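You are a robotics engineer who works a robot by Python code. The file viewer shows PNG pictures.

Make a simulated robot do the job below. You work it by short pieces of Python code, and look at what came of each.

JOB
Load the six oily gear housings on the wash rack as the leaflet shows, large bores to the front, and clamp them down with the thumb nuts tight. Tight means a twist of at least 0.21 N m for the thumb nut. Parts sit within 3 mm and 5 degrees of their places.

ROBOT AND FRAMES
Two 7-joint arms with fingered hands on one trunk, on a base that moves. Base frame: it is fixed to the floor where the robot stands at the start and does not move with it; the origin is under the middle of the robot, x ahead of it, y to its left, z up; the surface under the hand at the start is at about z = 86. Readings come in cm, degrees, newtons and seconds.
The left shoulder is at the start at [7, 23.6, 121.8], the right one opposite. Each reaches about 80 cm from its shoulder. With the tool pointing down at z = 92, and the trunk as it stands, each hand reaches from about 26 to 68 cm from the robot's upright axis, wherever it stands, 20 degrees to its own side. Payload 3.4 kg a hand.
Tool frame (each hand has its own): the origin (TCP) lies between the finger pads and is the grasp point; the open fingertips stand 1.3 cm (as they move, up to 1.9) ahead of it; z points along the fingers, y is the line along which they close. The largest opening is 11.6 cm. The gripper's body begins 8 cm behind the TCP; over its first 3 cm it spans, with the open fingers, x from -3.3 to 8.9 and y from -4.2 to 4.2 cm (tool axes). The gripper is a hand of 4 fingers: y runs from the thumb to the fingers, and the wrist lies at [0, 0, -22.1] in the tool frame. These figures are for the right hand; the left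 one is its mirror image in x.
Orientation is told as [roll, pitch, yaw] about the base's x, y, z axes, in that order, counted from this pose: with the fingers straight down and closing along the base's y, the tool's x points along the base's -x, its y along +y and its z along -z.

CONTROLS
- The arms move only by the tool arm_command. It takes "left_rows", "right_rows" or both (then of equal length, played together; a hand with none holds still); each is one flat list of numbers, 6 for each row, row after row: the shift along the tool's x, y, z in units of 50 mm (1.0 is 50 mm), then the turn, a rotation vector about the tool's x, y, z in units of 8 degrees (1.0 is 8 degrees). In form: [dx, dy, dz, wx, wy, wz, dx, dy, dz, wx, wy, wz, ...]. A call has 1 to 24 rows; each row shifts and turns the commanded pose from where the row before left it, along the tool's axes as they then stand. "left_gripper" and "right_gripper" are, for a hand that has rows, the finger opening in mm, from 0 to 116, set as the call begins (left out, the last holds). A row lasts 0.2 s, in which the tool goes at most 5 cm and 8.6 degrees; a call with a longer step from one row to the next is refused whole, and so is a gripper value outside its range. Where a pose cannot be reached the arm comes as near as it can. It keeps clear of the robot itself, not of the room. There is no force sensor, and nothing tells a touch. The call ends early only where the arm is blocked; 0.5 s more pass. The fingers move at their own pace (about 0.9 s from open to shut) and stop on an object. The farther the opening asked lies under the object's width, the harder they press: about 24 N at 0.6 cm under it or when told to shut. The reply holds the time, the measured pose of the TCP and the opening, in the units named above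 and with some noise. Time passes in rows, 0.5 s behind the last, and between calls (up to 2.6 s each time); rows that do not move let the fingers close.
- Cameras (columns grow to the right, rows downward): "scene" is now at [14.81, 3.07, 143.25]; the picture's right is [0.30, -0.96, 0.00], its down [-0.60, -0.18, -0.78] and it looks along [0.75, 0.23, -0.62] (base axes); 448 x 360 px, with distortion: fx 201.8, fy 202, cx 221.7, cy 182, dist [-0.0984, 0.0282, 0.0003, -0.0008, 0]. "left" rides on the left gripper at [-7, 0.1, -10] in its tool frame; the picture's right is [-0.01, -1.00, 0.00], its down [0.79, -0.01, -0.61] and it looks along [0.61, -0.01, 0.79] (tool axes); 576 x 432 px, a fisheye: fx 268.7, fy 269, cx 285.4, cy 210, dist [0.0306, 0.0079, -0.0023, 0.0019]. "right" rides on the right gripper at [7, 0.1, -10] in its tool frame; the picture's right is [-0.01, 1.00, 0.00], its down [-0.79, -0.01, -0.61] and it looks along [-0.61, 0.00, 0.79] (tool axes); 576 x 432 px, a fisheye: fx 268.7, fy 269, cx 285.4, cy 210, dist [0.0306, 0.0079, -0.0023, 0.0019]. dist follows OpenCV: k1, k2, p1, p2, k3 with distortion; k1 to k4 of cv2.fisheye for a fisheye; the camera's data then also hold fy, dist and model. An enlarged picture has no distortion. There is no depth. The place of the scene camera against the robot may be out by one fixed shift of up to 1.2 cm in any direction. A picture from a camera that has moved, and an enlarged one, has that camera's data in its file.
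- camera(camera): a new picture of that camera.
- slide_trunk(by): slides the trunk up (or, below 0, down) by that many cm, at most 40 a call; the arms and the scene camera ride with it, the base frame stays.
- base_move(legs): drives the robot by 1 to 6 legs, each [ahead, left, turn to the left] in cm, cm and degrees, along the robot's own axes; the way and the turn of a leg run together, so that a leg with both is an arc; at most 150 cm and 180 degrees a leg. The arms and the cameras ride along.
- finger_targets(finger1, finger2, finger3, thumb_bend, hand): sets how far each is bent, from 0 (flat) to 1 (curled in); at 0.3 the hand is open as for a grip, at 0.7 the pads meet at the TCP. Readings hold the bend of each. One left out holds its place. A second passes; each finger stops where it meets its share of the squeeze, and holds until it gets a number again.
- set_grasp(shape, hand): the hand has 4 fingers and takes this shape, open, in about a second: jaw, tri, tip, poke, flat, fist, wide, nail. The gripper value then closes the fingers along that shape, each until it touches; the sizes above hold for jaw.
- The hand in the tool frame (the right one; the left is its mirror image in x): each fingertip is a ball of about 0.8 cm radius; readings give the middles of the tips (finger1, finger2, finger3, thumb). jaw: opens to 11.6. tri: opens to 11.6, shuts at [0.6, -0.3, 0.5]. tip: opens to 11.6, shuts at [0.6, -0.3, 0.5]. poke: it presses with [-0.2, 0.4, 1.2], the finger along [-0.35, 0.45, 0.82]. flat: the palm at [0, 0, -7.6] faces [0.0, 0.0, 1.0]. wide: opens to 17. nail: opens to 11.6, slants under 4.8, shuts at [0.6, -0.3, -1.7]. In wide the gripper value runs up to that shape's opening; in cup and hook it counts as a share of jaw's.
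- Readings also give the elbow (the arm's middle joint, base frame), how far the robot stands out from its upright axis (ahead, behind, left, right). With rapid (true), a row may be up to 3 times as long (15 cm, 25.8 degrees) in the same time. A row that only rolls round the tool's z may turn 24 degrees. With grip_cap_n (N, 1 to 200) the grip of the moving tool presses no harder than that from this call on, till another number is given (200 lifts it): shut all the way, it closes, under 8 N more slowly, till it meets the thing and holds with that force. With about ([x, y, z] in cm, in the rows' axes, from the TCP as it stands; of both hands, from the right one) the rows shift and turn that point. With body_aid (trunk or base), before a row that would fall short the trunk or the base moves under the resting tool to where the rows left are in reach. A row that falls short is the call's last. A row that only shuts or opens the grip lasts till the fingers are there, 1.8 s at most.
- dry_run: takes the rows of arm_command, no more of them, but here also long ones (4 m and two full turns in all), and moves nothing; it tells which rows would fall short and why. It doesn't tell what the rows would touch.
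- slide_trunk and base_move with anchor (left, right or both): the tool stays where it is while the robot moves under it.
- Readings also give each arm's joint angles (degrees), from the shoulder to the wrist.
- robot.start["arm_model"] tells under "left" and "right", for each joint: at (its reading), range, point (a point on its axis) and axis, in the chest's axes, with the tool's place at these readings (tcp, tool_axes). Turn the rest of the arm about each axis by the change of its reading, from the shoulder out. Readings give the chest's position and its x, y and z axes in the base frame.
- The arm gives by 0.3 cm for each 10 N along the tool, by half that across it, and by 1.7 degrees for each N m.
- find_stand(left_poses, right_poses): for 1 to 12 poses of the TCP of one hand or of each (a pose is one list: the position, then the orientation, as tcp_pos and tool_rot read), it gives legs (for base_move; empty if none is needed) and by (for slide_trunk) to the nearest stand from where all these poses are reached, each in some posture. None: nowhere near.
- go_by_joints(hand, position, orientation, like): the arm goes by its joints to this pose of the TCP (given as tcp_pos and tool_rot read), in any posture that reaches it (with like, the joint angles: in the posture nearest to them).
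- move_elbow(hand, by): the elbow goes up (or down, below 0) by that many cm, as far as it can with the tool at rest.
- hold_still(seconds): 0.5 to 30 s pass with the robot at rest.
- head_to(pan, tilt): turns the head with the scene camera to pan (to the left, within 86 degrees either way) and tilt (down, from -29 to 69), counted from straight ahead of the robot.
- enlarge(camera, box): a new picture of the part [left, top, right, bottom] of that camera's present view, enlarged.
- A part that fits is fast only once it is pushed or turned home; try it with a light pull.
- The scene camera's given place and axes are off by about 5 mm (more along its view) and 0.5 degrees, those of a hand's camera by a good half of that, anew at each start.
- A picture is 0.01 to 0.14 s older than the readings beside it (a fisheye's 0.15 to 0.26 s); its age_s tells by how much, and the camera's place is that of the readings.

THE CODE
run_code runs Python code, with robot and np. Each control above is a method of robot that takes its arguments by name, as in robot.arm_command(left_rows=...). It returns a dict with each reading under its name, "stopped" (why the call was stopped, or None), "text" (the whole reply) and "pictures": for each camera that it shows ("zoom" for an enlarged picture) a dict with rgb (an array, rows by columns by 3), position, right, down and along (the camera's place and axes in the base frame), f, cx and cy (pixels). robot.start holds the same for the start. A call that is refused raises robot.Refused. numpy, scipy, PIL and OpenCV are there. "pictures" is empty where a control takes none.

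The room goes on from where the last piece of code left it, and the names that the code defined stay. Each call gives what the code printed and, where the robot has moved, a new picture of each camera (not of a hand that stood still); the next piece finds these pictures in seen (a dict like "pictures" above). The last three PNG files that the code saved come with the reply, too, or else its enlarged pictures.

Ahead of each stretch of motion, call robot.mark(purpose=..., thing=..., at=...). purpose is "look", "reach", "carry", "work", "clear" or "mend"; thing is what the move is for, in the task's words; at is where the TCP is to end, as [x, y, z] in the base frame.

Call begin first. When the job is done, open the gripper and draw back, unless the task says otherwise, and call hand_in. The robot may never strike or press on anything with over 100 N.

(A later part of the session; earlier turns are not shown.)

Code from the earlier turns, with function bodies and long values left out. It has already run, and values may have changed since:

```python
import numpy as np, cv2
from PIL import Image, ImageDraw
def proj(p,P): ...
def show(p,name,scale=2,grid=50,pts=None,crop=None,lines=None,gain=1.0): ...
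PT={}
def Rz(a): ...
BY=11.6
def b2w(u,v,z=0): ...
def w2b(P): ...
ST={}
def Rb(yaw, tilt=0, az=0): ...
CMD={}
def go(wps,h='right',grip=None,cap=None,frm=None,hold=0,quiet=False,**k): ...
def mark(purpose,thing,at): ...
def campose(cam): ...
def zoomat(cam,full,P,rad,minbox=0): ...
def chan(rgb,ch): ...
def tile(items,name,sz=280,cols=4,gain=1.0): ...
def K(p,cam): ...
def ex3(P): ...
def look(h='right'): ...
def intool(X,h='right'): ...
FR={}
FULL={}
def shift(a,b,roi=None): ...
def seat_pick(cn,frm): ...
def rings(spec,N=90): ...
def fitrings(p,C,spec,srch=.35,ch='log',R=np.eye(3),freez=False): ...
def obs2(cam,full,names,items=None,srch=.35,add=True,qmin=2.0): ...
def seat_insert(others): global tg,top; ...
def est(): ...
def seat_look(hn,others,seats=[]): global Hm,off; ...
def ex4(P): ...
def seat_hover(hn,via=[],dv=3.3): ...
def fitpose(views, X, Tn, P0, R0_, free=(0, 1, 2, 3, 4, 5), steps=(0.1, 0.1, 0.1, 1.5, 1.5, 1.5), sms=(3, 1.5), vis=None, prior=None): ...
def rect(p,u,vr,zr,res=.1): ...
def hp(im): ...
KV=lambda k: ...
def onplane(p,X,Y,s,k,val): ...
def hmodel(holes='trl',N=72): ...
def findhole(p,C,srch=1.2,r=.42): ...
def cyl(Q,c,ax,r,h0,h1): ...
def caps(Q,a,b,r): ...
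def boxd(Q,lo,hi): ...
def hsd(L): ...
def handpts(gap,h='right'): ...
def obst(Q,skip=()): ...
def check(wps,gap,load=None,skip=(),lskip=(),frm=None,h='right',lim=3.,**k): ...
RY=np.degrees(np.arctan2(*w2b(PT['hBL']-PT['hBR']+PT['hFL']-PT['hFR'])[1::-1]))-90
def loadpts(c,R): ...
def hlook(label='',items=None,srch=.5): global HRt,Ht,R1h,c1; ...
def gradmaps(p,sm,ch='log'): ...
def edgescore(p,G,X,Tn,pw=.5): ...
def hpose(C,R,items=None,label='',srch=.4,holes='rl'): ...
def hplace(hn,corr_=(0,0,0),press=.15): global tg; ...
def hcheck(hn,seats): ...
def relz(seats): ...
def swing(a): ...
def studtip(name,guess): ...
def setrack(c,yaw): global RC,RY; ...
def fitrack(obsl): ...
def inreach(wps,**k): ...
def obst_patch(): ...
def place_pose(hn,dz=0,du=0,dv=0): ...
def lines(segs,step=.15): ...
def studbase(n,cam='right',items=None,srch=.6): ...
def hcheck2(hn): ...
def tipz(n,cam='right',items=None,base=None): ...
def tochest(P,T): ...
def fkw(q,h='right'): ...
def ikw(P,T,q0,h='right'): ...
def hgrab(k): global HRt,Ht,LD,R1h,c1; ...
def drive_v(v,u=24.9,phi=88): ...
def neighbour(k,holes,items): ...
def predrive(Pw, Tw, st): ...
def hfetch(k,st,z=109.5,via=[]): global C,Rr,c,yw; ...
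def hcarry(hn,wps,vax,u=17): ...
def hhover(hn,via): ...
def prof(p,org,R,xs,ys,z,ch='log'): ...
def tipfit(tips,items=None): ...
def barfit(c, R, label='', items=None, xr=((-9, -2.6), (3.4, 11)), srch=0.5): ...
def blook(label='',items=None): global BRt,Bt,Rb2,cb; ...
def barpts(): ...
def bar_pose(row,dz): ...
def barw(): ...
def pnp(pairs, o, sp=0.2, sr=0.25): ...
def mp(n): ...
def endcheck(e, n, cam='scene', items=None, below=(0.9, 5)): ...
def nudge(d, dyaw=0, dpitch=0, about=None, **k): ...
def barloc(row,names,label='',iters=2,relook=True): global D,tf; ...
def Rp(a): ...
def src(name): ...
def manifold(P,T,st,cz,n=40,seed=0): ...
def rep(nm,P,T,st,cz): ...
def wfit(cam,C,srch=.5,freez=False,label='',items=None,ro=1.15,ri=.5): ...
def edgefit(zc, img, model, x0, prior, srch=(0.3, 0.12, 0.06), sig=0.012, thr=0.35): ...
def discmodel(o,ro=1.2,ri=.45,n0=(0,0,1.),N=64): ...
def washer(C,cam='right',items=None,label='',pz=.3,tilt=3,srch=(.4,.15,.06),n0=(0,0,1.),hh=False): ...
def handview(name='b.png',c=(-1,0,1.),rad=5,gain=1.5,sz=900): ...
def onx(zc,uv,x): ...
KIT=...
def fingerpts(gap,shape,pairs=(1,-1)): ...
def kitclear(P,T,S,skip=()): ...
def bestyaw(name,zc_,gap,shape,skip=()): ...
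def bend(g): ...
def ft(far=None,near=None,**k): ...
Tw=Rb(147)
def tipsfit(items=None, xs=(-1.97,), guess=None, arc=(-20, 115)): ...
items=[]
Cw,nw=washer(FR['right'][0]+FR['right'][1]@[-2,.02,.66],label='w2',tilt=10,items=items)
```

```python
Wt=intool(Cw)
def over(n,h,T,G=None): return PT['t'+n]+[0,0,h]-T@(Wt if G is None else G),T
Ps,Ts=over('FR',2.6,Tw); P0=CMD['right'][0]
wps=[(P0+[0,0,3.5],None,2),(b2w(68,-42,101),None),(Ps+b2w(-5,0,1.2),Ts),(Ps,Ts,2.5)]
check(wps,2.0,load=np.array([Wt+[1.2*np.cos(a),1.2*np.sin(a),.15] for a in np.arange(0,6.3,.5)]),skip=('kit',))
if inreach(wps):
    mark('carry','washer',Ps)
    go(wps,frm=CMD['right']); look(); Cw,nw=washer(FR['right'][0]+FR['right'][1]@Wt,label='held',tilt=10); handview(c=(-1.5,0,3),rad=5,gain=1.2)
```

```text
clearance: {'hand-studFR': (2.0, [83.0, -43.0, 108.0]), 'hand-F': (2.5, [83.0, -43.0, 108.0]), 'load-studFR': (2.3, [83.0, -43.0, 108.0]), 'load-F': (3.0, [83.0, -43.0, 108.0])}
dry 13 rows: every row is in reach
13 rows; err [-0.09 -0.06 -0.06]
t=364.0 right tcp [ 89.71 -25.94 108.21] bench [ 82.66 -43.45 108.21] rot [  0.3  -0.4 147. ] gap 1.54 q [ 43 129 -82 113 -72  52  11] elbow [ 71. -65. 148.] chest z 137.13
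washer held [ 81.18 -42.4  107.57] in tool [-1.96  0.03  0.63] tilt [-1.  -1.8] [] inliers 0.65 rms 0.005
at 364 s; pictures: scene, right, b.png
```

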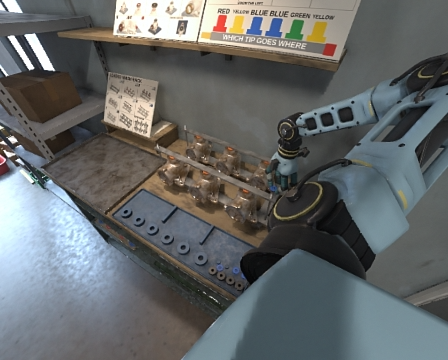

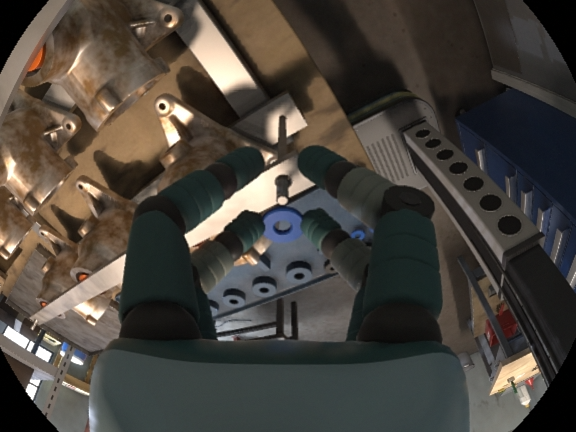

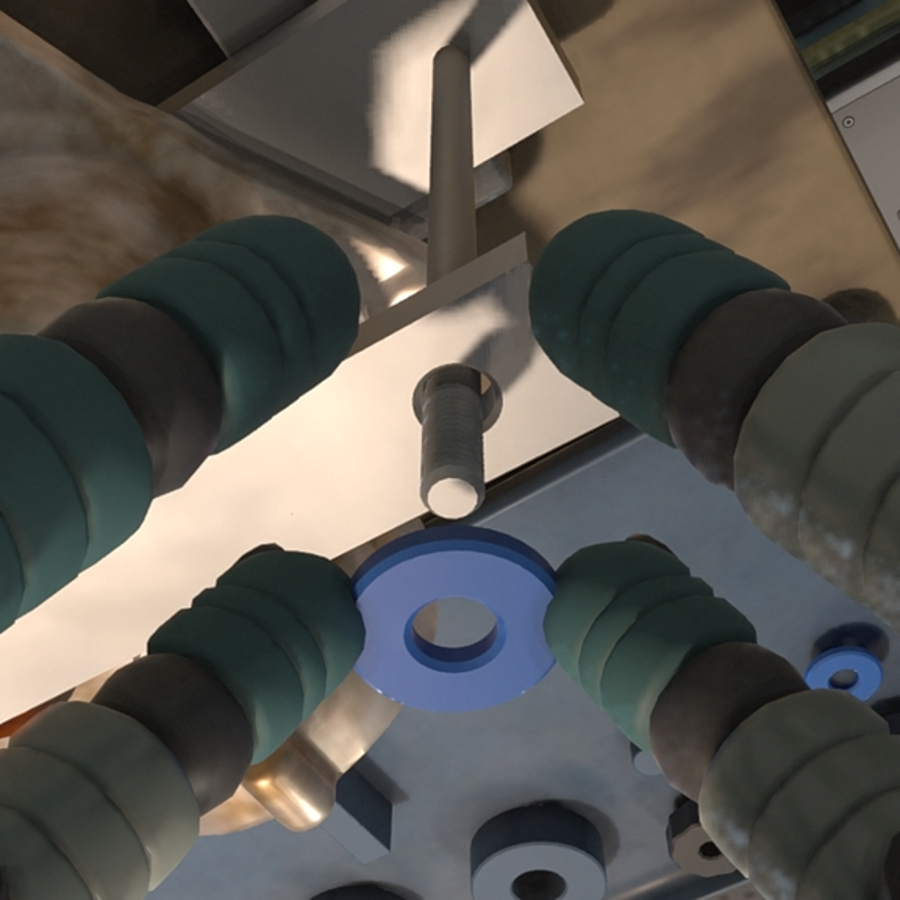

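```python
TIPH=2.05
def endmodel(n,o,sides=True):
    sg=1 if n[1]=='L' else -1
    def m(x):
        # x: hole's middle on the bar's top (3), bar's yaw, stud's offset from the hole (2), tip's height over the bar
        H=x[:3]; R=Rz(BY+RY+x[3]); ax=R[:,1]*sg; ay=R[:,0]; X=[];A=[];B=[]; tag=[]
        def line(a,b,out,N,tg):
            t=np.linspace(0,1,N)[:,None]; X.append(a+(b-a)*t); A.append(np.tile(out,(N,1))); B.append(np.tile((b-a)/np.linalg.norm(b-a),(N,1))); tag.extend([tg]*N)
        for s_ in (1,-1):
            line(H+ay*1.3*s_+ax*1.85,H+ay*1.3*s_-ax*5,ay*s_,40,0)
            if (o-H)@ay*s_>3: line(H+ay*1.3*s_+ax*1.85-[0,0,.7],H+ay*1.3*s_-ax*5-[0,0,.7],ay*s_,20,0)
        line(H+ax*2-ay*1.15,H+ax*2+ay*1.15,ax,14,0)
        e1=H-o; e1[2]=0; e1/=np.linalg.norm(e1); e2=np.cross([0,0,1],e1)
        def ring(C,r,a0,a1,N,tg):
            a=np.radians(np.linspace(a0,a1,N)); d=np.cos(a)[:,None]*e1+np.sin(a)[:,None]*e2; X.append(C+r*d); A.append(d); B.append(np.cross([0,0,1],d)); tag.extend([tg]*N)
        ring(H,.6,50,310,30,1); S=H+[x[4],x[5],0]
        ring(S+[0,0,x[6]],.29,0,350,30,2)
        for s_ in (1,-1): line(S+e2*.4*s_+[0,0,.9],S+e2*.4*s_+[0,0,x[6]-.15],e2*s_,12,3)
        m.tag=np.array(tag); X=np.vstack(X); return X,(np.vstack(A),np.vstack(B)),np.zeros(len(X))
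    return m
def hidden(X,extra=True):
    # points that the fingers or the held thing hide from the hand camera
    P,T=FR['right']; o=np.array(K(FULL['right'],'right')['position']); S=[]
    for t in ST['right_fingertips']:
        for l in np.arange(0,6,.3): S.append([t[0]-.07,t[1]+np.sign(t[1])*l*.47,t[2]+.1-l*.88,.98+.06*l])
    if extra is not None and extra is not False: S+=[[*(Wt+[r*np.cos(a),r*np.sin(a),dz]),.33] for r in (.55,1.0) for a in np.arange(0,6.28,.25) for dz in (0,)] if extra is True else list(extra)
    S=np.array(S); C=S[:,:3]@T.T+P-o; d=X-o; L=np.linalg.norm(d,axis=1); d=d/L[:,None]; t=d@C.T
    return ((np.sqrt(np.maximum((C**2).sum(1)[None]-t**2,0))<S[None,:,3])&(t<L[:,None])).any(1)
END={}
def endfit(n,items=None,x0=None,prior=(1,1,.3,.3,.15,.15,.02),extra=True,use=(0,1,2,3),srch=(.4,.15,.06)):
    x0=np.r_[PT['t'+n]-[0,0,TIPH],0,0,0,TIPH] if x0 is None else np.array(x0,float)
    z=zoomat('right',FULL['right'],x0[:3]+[0,0,.8],4.2); zc=K(z,'right'); o=np.array(zc['position']); m0=endmodel(n,o); img=chan(z['rgb'],'log')
    # coarse search for the shift
    X,Nn,_=m0(x0); keep=~hidden(X,extra)&np.isin(m0.tag,use); Gm=gradmaps(zc,2.5); g=np.arange(-srch[0],srch[0]+.01,.05)
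    sc=np.array([[edgescore(zc,Gm,X[keep]+[a,b,0],Nn[1][keep]).mean() for b in g] for a in g]); i,j=np.unravel_index(sc.argmax(),sc.shape); x0[:2]+=[g[i],g[j]]
    X=m0(x0)[0]; keep=~hidden(X,extra)&np.isin(m0.tag,use)
    def m(x): X,(A,B),p=m0(x); return X[keep],(A[keep],B[keep]),p[keep]
    x,gq=edgefit(zc,img,m,x0,np.array(prior),srch=(.16,.1,.05),thr=.12)
    if items is not None: items.append((z,gq,n))
    tip=x[:3]+x[4:7]; END[n]=x
    print(n,'hole',w2b(x[:3]),'yaw %.2f'%x[3],'stud off',w2b([x[4],x[5],0])[:2],'h %.2f'%x[6],'tip',w2b(tip),'in tool',intool(tip),'inl %.2f rms %.3f'%(gq['n'],gq['rms'])); return tip
items=[]; tip=endfit('FR',items,prior=(1,1,.3,.3,.15,.15,.2)); print('washer minus tip (bench)',w2b(Cw-tip),'(tool)',FR['right'][1].T@(Cw-tip))
tile(items,'a.png',sz=800,gain=1.2)
FULL['scene']=campose('scene'); z=zoomat('scene',FULL['scene'],tip+[0,0,.5],4); show(z,'b.png',2,gain=1.4)
```

```text
FR hole [ 81.08 -42.37 103.07] yaw 0.13 stud off [-0.04  0.1 ] h 2.03 tip [ 81.04 -42.27 105.1 ] in tool [-2.13 -0.01  3.1 ] inl 0.84 rms 0.009
washer minus tip (bench) [ 0.14 -0.13  2.48] (tool) [ 0.17  0.04 -2.48]
at 364 s; pictures: a.png, b.png
```

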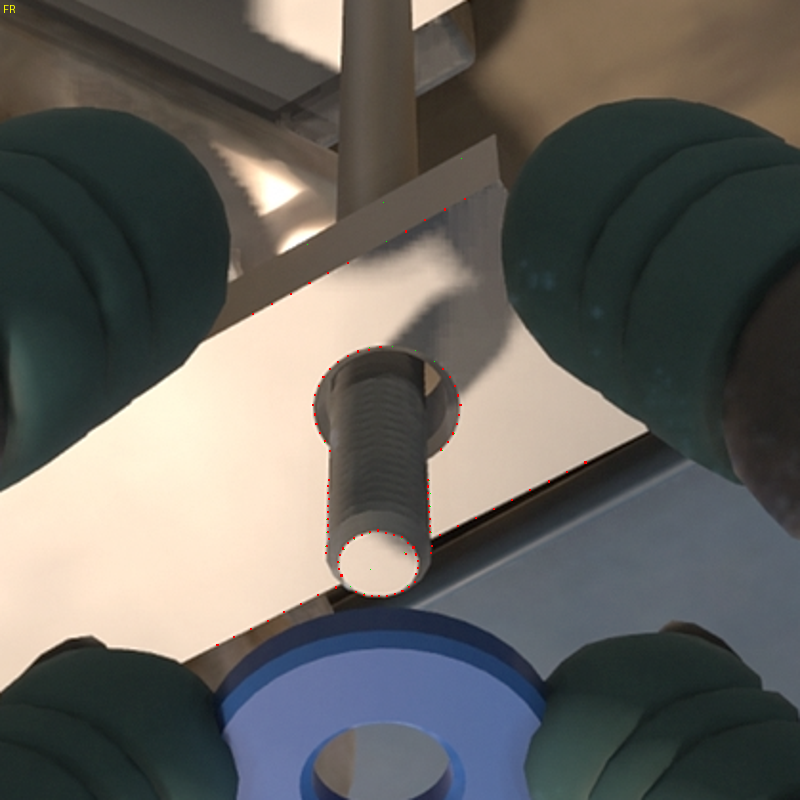

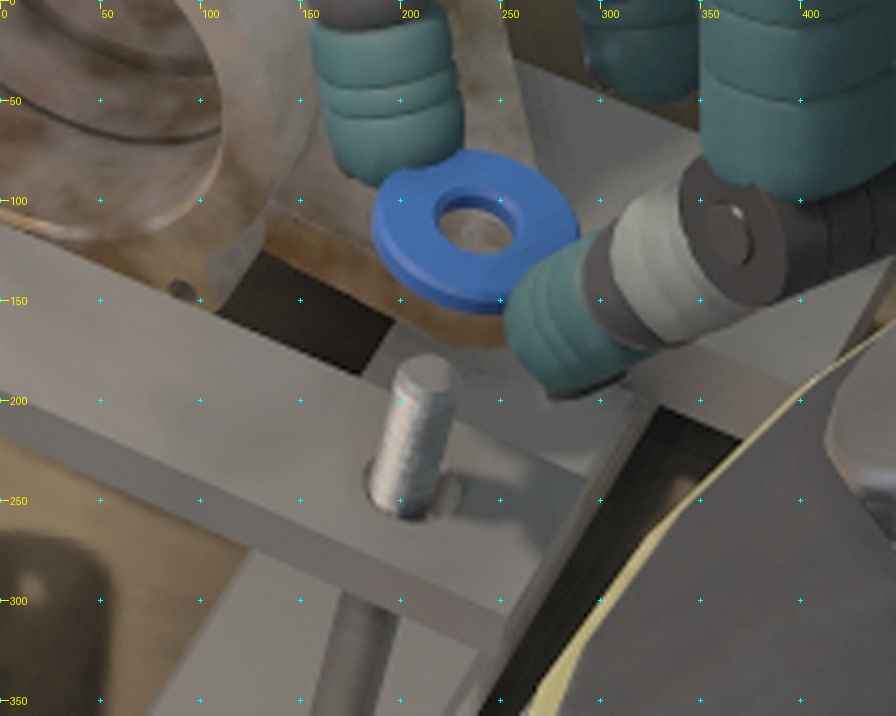

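```python
def relmove(d,**k):
    P,T=CMD['right']; return go([(P+np.array(d),T)],frm=CMD['right'],**k)
def wcheck(n,items=None,first=False):
    global Cw,nw,Wt,tip
    look(); Cw,nw=washer(FR['right'][0]+FR['right'][1]@Wt,label='held',tilt=10,items=items); Wt=intool(Cw)
    if first: tip=endfit(n,items,prior=(1,1,.3,.3,.15,.15,.04))
    else: tip=endfit(n,items,x0=END[n].copy(),prior=(1,1,.2,.15,.005,.005,.005),use=(0,1))
    d=Cw-tip; print('washer minus tip (bench)',w2b(d),'(tool)',FR['right'][1].T@d); return d
d=Cw-tip
mark('carry','washer',CMD['right'][0]-d+[0,0,.45])
relmove(-d+[0,0,.45],v=1.2)
items=[]; d=wcheck('FR',items); tile(items,'a.png',sz=500,gain=1.2)
FULL['scene']=campose('scene'); z=zoomat('scene',FULL['scene'],tip,3); show(z,'b.png',1.6,gain=1.4)
```

```text
4 rows; err [ 0.1  -0.26 -0.13]
t=365.3 right tcp [ 89.73 -26.04 106.11] bench [ 82.66 -43.55 106.11] rot [  0.1  -0.2 146.9] gap 1.54 q [ 42 126 -84 112 -74  49  12] elbow [ 71. -64. 148.] chest z 137.13
washer held [ 81.04 -42.38 105.48] in tool [-1.98  0.03  0.65] tilt [-1.  -1.8] [] inliers 0.69 rms 0.004
FR hole [ 80.98 -42.46 103.01] yaw -0.11 stud off [-0.04  0.1 ] h 2.03 tip [ 80.94 -42.36 105.04] in tool [-2.07  0.06  1.09] inl 0.74 rms 0.005
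washer minus tip (bench) [ 0.1  -0.02  0.44] (tool) [ 0.1  -0.04 -0.44]
at 365 s; pictures: scene, right, a.png, b.png
```

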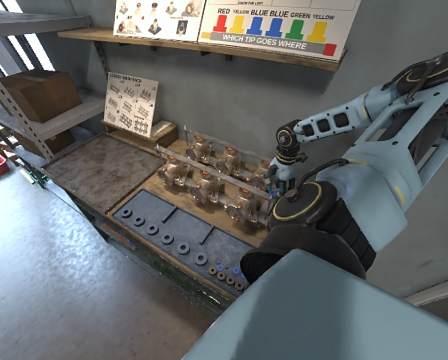

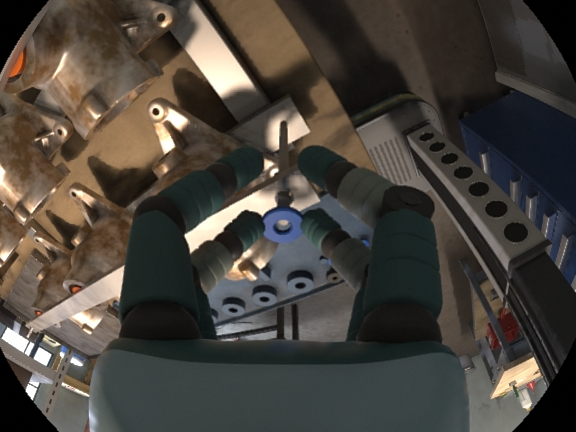

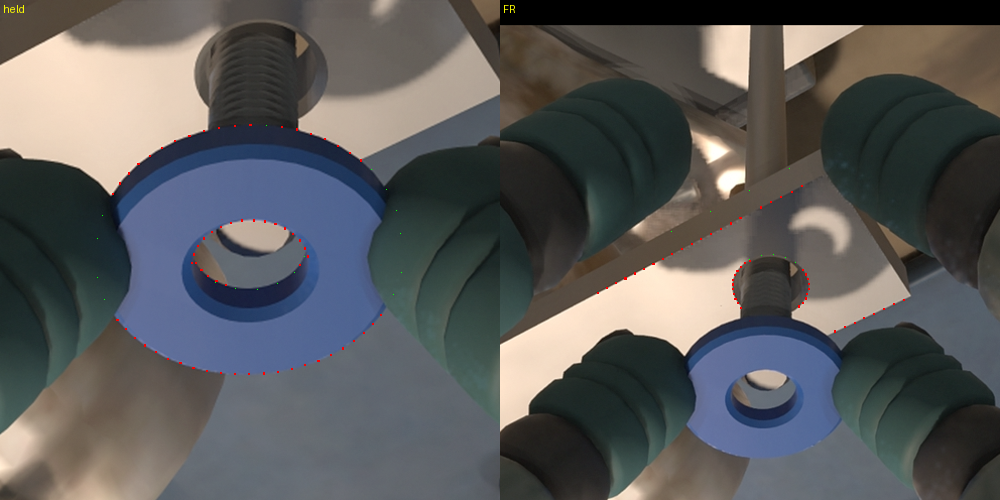

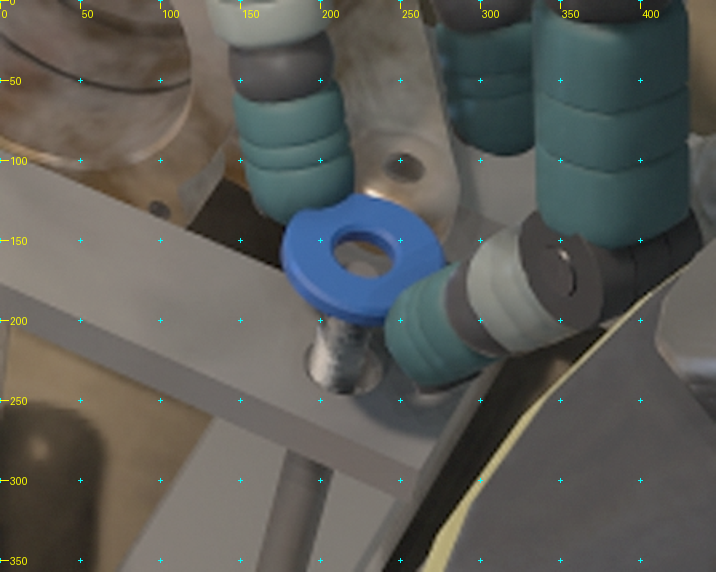

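```python
def slipon(d,depth=.9,v=.35):
    P,T=CMD['right']; dxy=np.r_[-d[:2],0]
    w=[(P+dxy+[0,0,-.1],T,.15),(P+dxy+[0,0,-d[2]-depth],T,v)]
    mark('carry','washer',w[-1][0]); return go(w,frm=CMD['right'],rad=0,ramp=1)
slipon(d)
look(); items=[]; Cw,nw=washer(FR['right'][0]+FR['right'][1]@Wt,label='held',tilt=10,items=items); handview(c=(-1.9,0,.9),rad=3.6)
```

```text
6 rows; err [ 0.08 -0.13 -0.12]
t=367.3 right tcp [ 89.61 -25.91 104.79] bench [ 82.57 -43.4  104.79] rot [  0.1  -0.2 146.9] gap 1.54 q [ 41 124 -85 111 -74  47  13] elbow [ 72. -64. 147.] chest z 137.13
washer held [ 80.89 -42.22 104.13] in tool [-2.02  0.03  0.69] tilt [-0.8 -2.4] [] inliers 0.66 rms 0.004
at 367 s; pictures: scene, right, b.png
```

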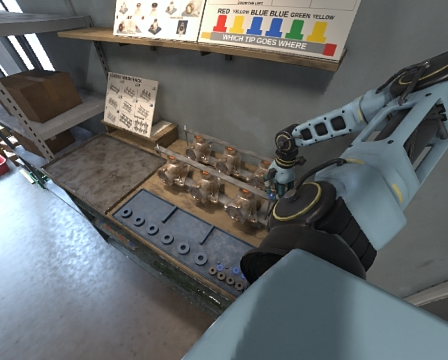

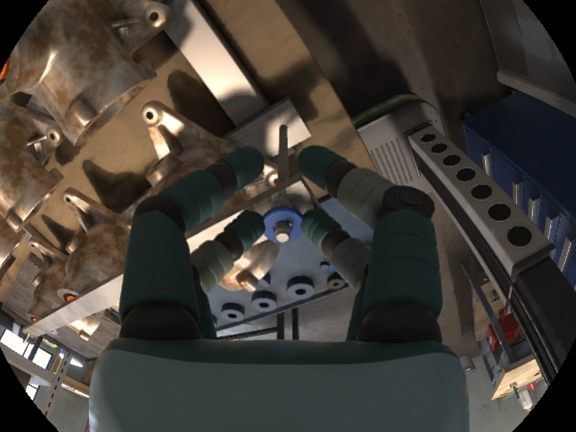

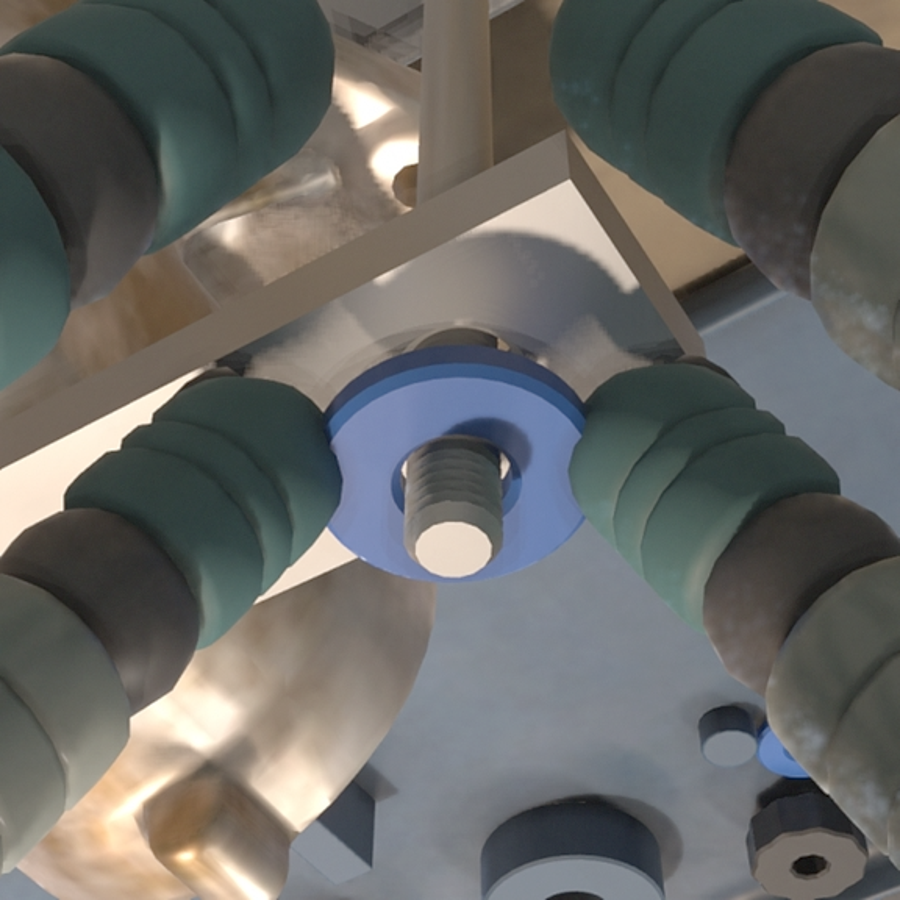

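```python
mark('clear','washer',CMD['right'][0]+[0,0,3])
ft(far=3.2); look(); handview(c=(-1.9,0,.9),rad=3.6,sz=600)
KIT.pop('w2')
def fingerpts(gap,shape='jaw',near=1.5):
    sl,z0=(np.radians(28),.6); S=[]
    for sx,g_ in ((1,near),(-1,gap)):
        for sy in (1,-1):
            for l in np.arange(0,5,.25): S.append([sx*1.9-.07,sy*(g_/2+.8+l*np.sin(sl)),z0-l*np.cos(sl),.8+.03*l])
    return np.array(S),np.array([-1.97,0,z0]),np.array([1.85,0,z0])
def bestyaw(name,zc_,gap,skip=(),near=1.5):
    S,Gf,Gn=fingerpts(gap,near=near); C=b2w(KIT[name][0],KIT[name][1],zc_); res=[]
    for yw in range(0,360,3):
        T=Rb(yw); c,k=kitclear(C-T@Gf,T,S,(name,)+tuple(skip)); res.append((round(float(c),2),yw,k))
    res.sort(reverse=True); print(name,zc_,gap,res[:7])
bestyaw('w3',87.22,3.2,('r3',)); bestyaw('w3',87.22,2.9,('r3',)); bestyaw('F',87.2,2.6); bestyaw('F',87.2,2.2)
```

```text
t=368.2 gap 1.54 bend [0.65, 0.58, 0.59, 0.65] tips [[1.87, 1.48, 0.48], [-1.94, 2.47, 0.51], [-1.94, -2.38, 0.56], [1.82, -1.61, 0.51]] None
w3 87.22 3.2 [(0.25, 222, 'n2'), (0.21, 225, 'n2'), (0.16, 219, 'w4'), (0.12, 228, 'r2'), (0.03, 216, 'w4'), (-0.0, 144, 'w4'), (-0.05, 231, 'r2')]
w3 87.22 2.9 [(0.29, 225, 'r2'), (0.29, 222, 'w4'), (0.17, 219, 'w4'), (0.12, 228, 'r2'), (0.05, 216, 'w4'), (0.02, 144, 'w4'), (-0.05, 231, 'r2')]
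F 87.2 2.6 [(0.03, 177, 'r1'), (-0.03, 180, 'r2'), (-0.07, 174, 'r1'), (-0.13, 183, 'r2'), (-0.17, 171, 'r1'), (-0.24, 186, 'r2'), (-0.27, 168, 'r1')]
F 87.2 2.2 [(-0.02, 180, 'r2'), (-0.04, 177, 'r1'), (-0.12, 183, 'r2'), (-0.13, 174, 'r1'), (-0.21, 186, 'r2'), (-0.23, 171, 'r1'), (-0.31, 189, 'r2')]
at 368 s; pictures: scene, b.png
```

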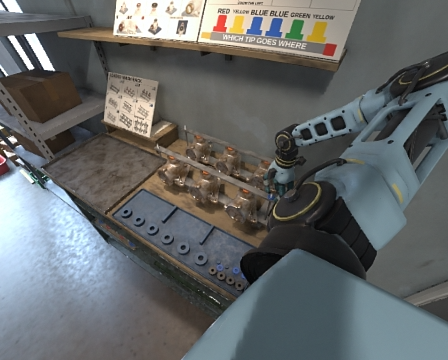

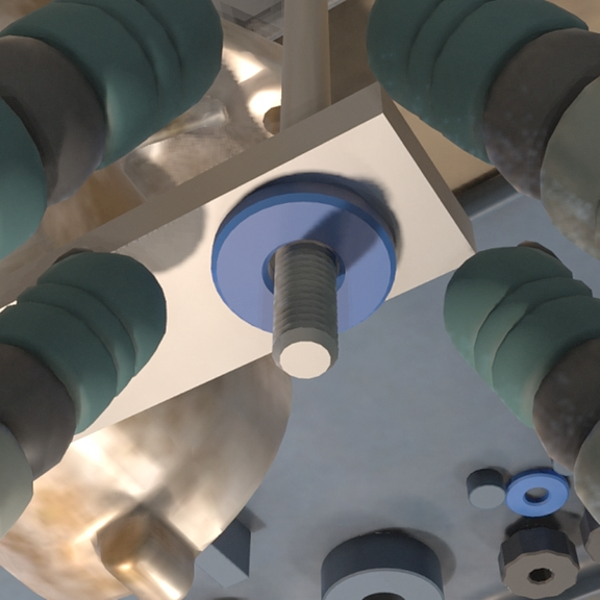

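```python
GP=np.array([-1.97,.03,.58])
def toward(C,T,h=2.0,via=()):
    Ph=C-T@GP+[0,0,h]; P0=CMD['right'][0]
    w=[(P0+[0,0,3.],None,2)]+list(via)+[(Ph+b2w(.8,0,3.5),T,3),(Ph,T,2)]
    check(w,3.2,skip=('kit',)); return w
W3=b2w(57.7,-41.3,87.2); Tw=Rb(223)
w=toward(W3,Tw,via=[(b2w(75,-42.5,107),Rb(165)),(b2w(66,-41,99),Rb(200))])
if inreach(w):
    mark('reach','washer',W3-Tw@GP)
    go(w,frm=CMD['right']); look(); tp=tipsfit(); Cw,nw=washer(W3,label='w3',tilt=.3); handview()
```

```text
clearance: {'hand-studFR': (0.8, [78.0, -43.0, 107.0]), 'hand-F': (-0.4, [83.0, -43.0, 105.0])}
dry 16 rows: every row is in reach
16 rows; err [ 0.03 -0.2   0.09]
t=371.9 right tcp [ 65.97 -27.43  89.87] bench [ 59.11 -40.13  89.87] rot [  -0.1   -0.1 -136.9] gap 1.54 q [  28   88  -87  127 -137   48   13] elbow [ 76. -53. 134.] chest z 137.26
tips [[-1.97, 2.48, 0.66], [-1.97, -2.4, 0.62]] gap 3.29 middle 0.04
washer w3 [ 57.73 -41.35  87.22] in tool [-2.    0.05  2.69] tilt [0.2 0.2] [] inliers 1.00 rms 0.004
at 372 s; pictures: scene, right, b.png
```

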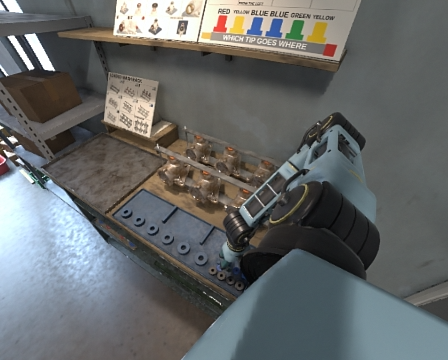

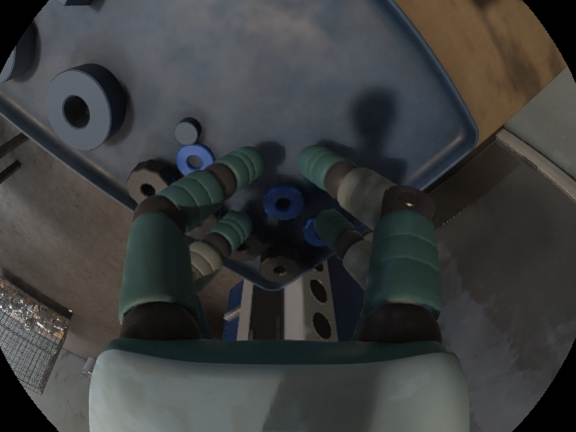

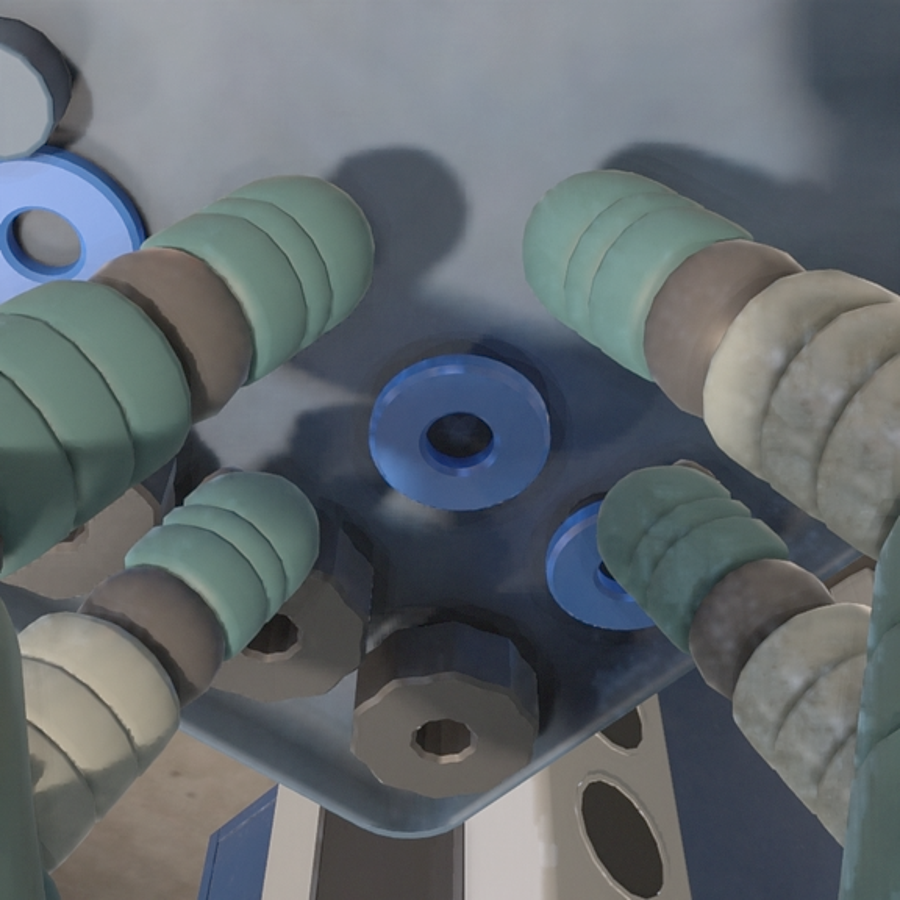

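```python
FULL['scene']=campose('scene')
def profile(cam,pts):
    # brightness across the rim, in a plane at rim height, to read off its edges
    out=[]
    for (a,b) in pts:
        A,B=b2w(*a),b2w(*b); z=zoomat(cam,FULL[cam],(A+B)/2,2.6); zc=K(z,cam)
        im=Image.fromarray((255*(z['rgb']/255.)**(1/2.)).astype(np.uint8)); s=600/im.size[0]; im=im.resize((600,int(im.size[1]*s)),Image.BICUBIC); d=ImageDraw.Draw(im)
        for t in np.linspace(0,1,7):
            X=A+(B-A)*t; u,v=proj(zc,[X])[0]*s; d.ellipse([u-2,v-2,u+2,v+2],fill='red'); k=int(np.argmax(np.abs(np.array(b)-a))); d.text((u+4,v-4),'%.1f'%w2b(X)[k],fill='yellow')
        out.append(im)
    return out
ims=profile('right',[((50,-43,87.2),(53,-43,87.2)),((55.5,-48.5,87.2),(55.5,-45.5,87.2))])+profile('scene',[((50,-39.5,87.2),(53,-39.5,87.2))])
o=Image.new('RGB',(1800,600))
for i,im in enumerate(ims): o.paste(im,(600*i,0))
o.save('a.png'); print(w2b(K(FULL['right'],'right')['position']),w2b(FULL['scene']['position']))
```

```text
[ 64.74 -35.1  100.13] [ 32.75 -50.81 157.57]
at 372 s; pictures: a.png
```

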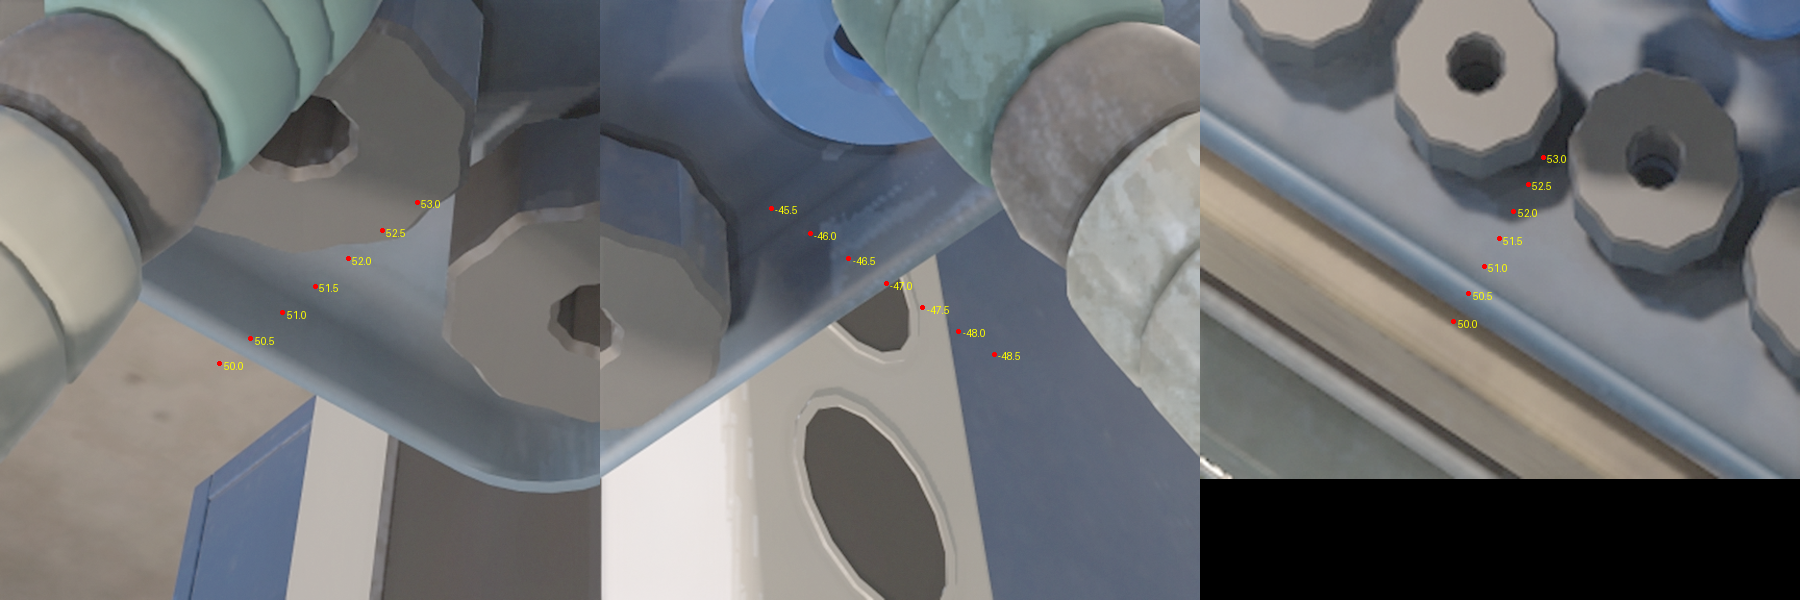

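```python
def pinch(C,T,far=1.7,dz=.04,lift=.8):
    global Cw,nw,Wt
    Pw=C+[0,0,dz]-T@GP
    go([(Pw,T)],frm=FR['right'],v=1.); look(); Cw,nw=washer(C,label='before',tilt=.5)
    e=intool(Cw)-GP
    if abs(e[0])>.16 or abs(e[1])>.3 or not -.15<e[2]<.2: print('off centre',e); handview(); return False
    ft(far=far); look(); Cw,nw=washer(Cw,label='pinched',tilt=5); e=intool(Cw)-GP
    if np.abs(e).max()>.25: print('moved',e); handview(); return False
    mark('carry','washer',CMD['right'][0]+[0,0,lift])
    relmove([0,0,lift],v=.4); look(); tipsfit(); Cw,nw=washer(FR['right'][0]+FR['right'][1]@(GP+e),label='lifted',tilt=10); Wt=intool(Cw); handview(c=(-1.9,0,.6),rad=3.6,sz=700)
    return np.abs(Wt-GP).max()<.25
ok=pinch(Cw,Tw); print(ok)
```

```text
5 rows; err [-0.05 -0.19  0.08]
t=373.2 right tcp [ 65.93 -27.46  87.92] bench [ 59.06 -40.16  87.92] rot [  -0.1   -0.1 -136.9] gap 1.54 q [  26   85  -88  123 -139   47   14] elbow [ 75. -53. 132.] chest z 137.26
washer before [ 57.73 -41.45  87.27] in tool [-1.95  0.04  0.69] tilt [0.5 0.2] [] inliers 0.99 rms 0.006
t=374.3 gap 1.54 bend [0.65, 0.63, 0.63, 0.65] tips [[1.87, 1.48, 0.48], [-1.92, 1.66, 0.44], [-1.93, -1.81, 0.58], [1.82, -1.61, 0.51]] None
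washer pinched [ 57.74 -41.44  87.43] in tool [-1.95  0.05  0.54] tilt [-0.   0.8] [] inliers 0.82 rms 0.005
4 rows; err [ 0.05 -0.16  0.06]
t=375.6 right tcp [ 66.03 -27.43  88.7 ] bench [ 59.17 -40.15  88.7 ] rot [  -0.1    0.  -136.9] gap 1.54 q [  27   86  -87  125 -139   47   14] elbow [ 75. -53. 133.] chest z 137.26
tips [[-1.97, 1.8, 0.67], [-1.97, -1.88, 0.64]] gap 2.08 middle -0.04
washer lifted [ 57.65 -41.23  88.25] in tool [-1.96 -0.01  0.5 ] tilt [0.3 0.4] [] inliers 0.82 rms 0.006
True
at 376 s; pictures: scene, right, b.png
```

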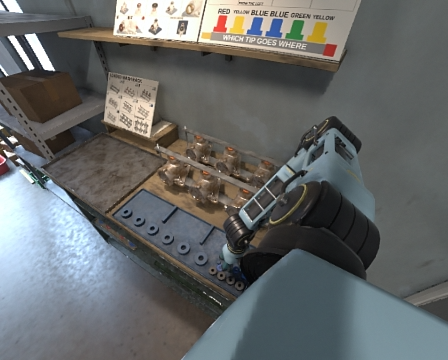

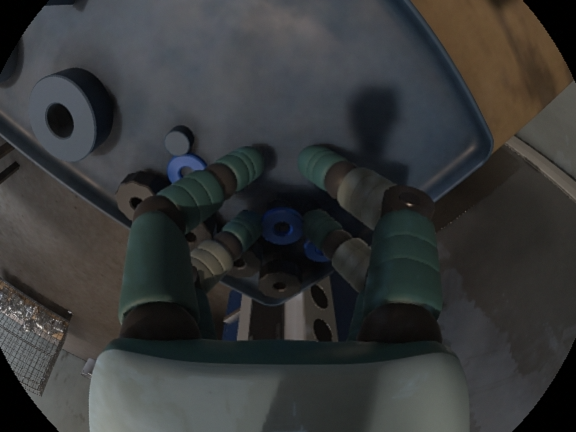

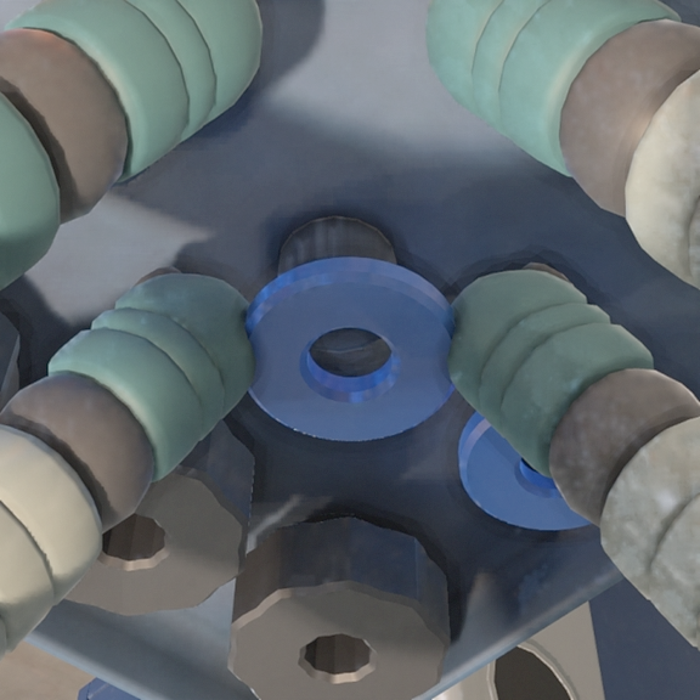

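```python
WLOAD=lambda:np.array([Wt+[1.2*np.cos(a),1.2*np.sin(a),.15] for a in np.arange(0,6.3,.5)])
Ps,Ts=over('BR',2.6,Rb(150)); Ps=Ps+b2w(-.08,.08,0); P0=CMD['right'][0]
wps=[(P0+[0,0,3.],None,2),(b2w(67,-41,100),Rb(205)),(b2w(77,-42,109),Rb(185)),(Ps+b2w(-6,0,.8),Ts),(Ps,Ts,2.5)]
check(wps,2.0,load=WLOAD(),skip=('kit',))
if inreach(wps):
    mark('carry','washer',Ps)
    go(wps,frm=CMD['right']); items=[]; d=wcheck('BR',items,first=True); tile(items,'a.png',sz=600,gain=1.2)
```

```text
clearance: {'hand-studFR': (2.3, [77.0, -42.0, 108.0]), 'hand-studBR': (1.9, [102.0, -44.0, 108.0]), 'hand-B': (2.3, [102.0, -44.0, 108.0]), 'hand-F': (2.9, [78.0, -42.0, 109.0]), 'load-studBR': (2.3, [102.0, -44.0, 108.0]), 'load-B': (3.0, [102.0, -44.0, 108.0])}
dry 17 rows: every row is in reach
17 rows; err [ 0.2  -0.11 -0.35]
t=379.5 right tcp [109.18 -22.81 107.78] bench [102.36 -44.3  107.78] rot [  0.3  -0.6 150. ] gap 1.54 q [ 42 100 -79  46 -57  71 -31] elbow [ 76. -57. 139.] chest z 136.98
washer held [100.7  -43.27 107.37] in tool [-1.89 -0.    0.47] tilt [ 0.8 -0.1] [] inliers 0.79 rms 0.006
BR hole [100.52 -43.26 103.04] yaw 0.22 stud off [0.03 0.03] h 2.03 tip [100.55 -43.23 105.07] in tool [-2.03  0.03  2.77] inl 0.80 rms 0.008
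washer minus tip (bench) [ 0.16 -0.04  2.3 ] (tool) [ 0.13 -0.04 -2.3 ]
at 379 s; pictures: scene, right, a.png
```

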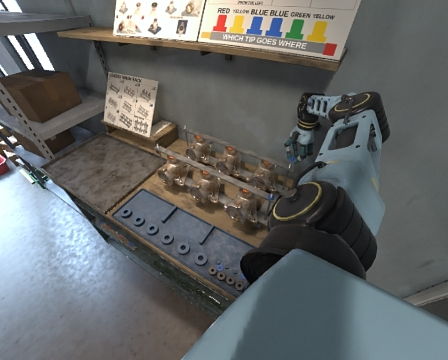

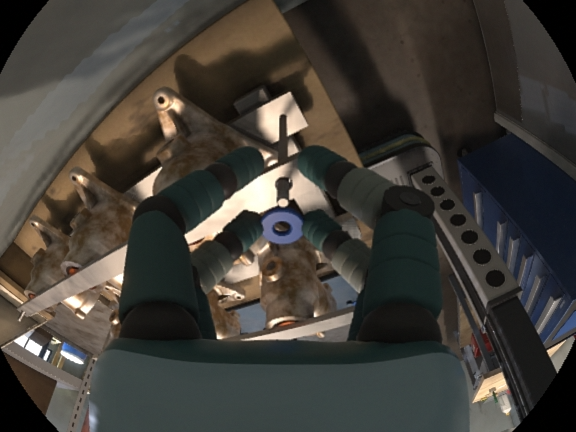

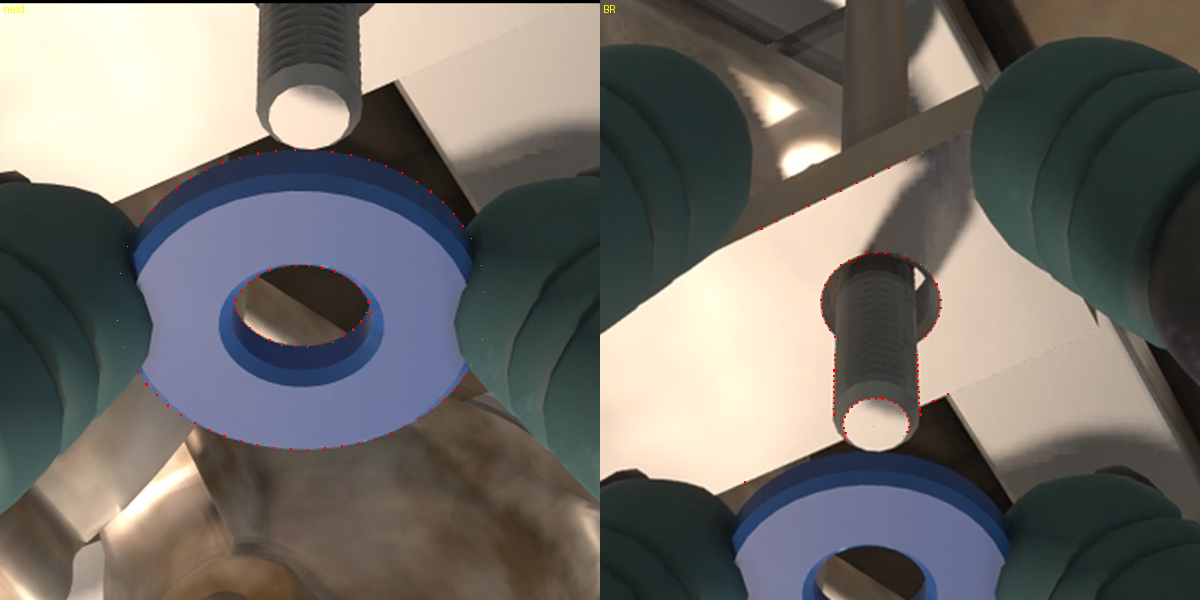

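```python
def finishwasher(n,d):
    global Cw,nw
    mark('carry','washer',CMD['right'][0]-d+[0,0,.5])
    relmove(-d+[0,0,.5],v=1.2)
    items=[]; d=wcheck(n,items); tile(items,'a.png',sz=400,gain=1.2)
    if np.hypot(*d[:2])>.2 or d[2]<.2: print('not centred'); return False
    slipon(d); look(); Cw,nw=washer(FR['right'][0]+FR['right'][1]@Wt,label='on',tilt=10); handview(c=(-1.9,0,.9),rad=3.6,sz=600)
    return np.abs(intool(Cw)-Wt).max()<.2 and nw[2]>.99
ok=finishwasher('BR',d); print(ok)
```

```text
4 rows; err [-0.03 -0.18 -0.22]
t=381.3 right tcp [108.79 -22.87 106.11] bench [101.97 -44.28 106.11] rot [  0.2  -0.3 150. ] gap 1.54 q [ 41  99 -82  46 -55  68 -32] elbow [ 76. -56. 139.] chest z 136.98
washer held [100.44 -43.12 105.52] in tool [-1.92 -0.01  0.5 ] tilt [0.8 0. ] [] inliers 0.82 rms 0.006
BR hole [100.32 -43.08 103.05] yaw 0.07 stud off [0.03 0.03] h 2.03 tip [100.35 -43.05 105.08] in tool [-2.03 -0.03  0.94] inl 0.74 rms 0.007
washer minus tip (bench) [ 0.08 -0.08  0.44] (tool) [ 0.11  0.03 -0.44]
6 rows; err [-0.02 -0.22 -0.28]
t=382.8 right tcp [108.7  -22.85 104.72] bench [101.89 -44.24 104.72] rot [  0.2  -0.4 150. ] gap 1.54 q [ 40  97 -83  45 -53  66 -32] elbow [ 76. -56. 138.] chest z 136.98
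washer on [100.31 -43.15 104.34] in tool [-1.82 -0.01  0.47] tilt [-2.9  2.6] [] inliers 0.68 rms 0.005
True
at 383 s; pictures: scene, right, a.png, b.png
```

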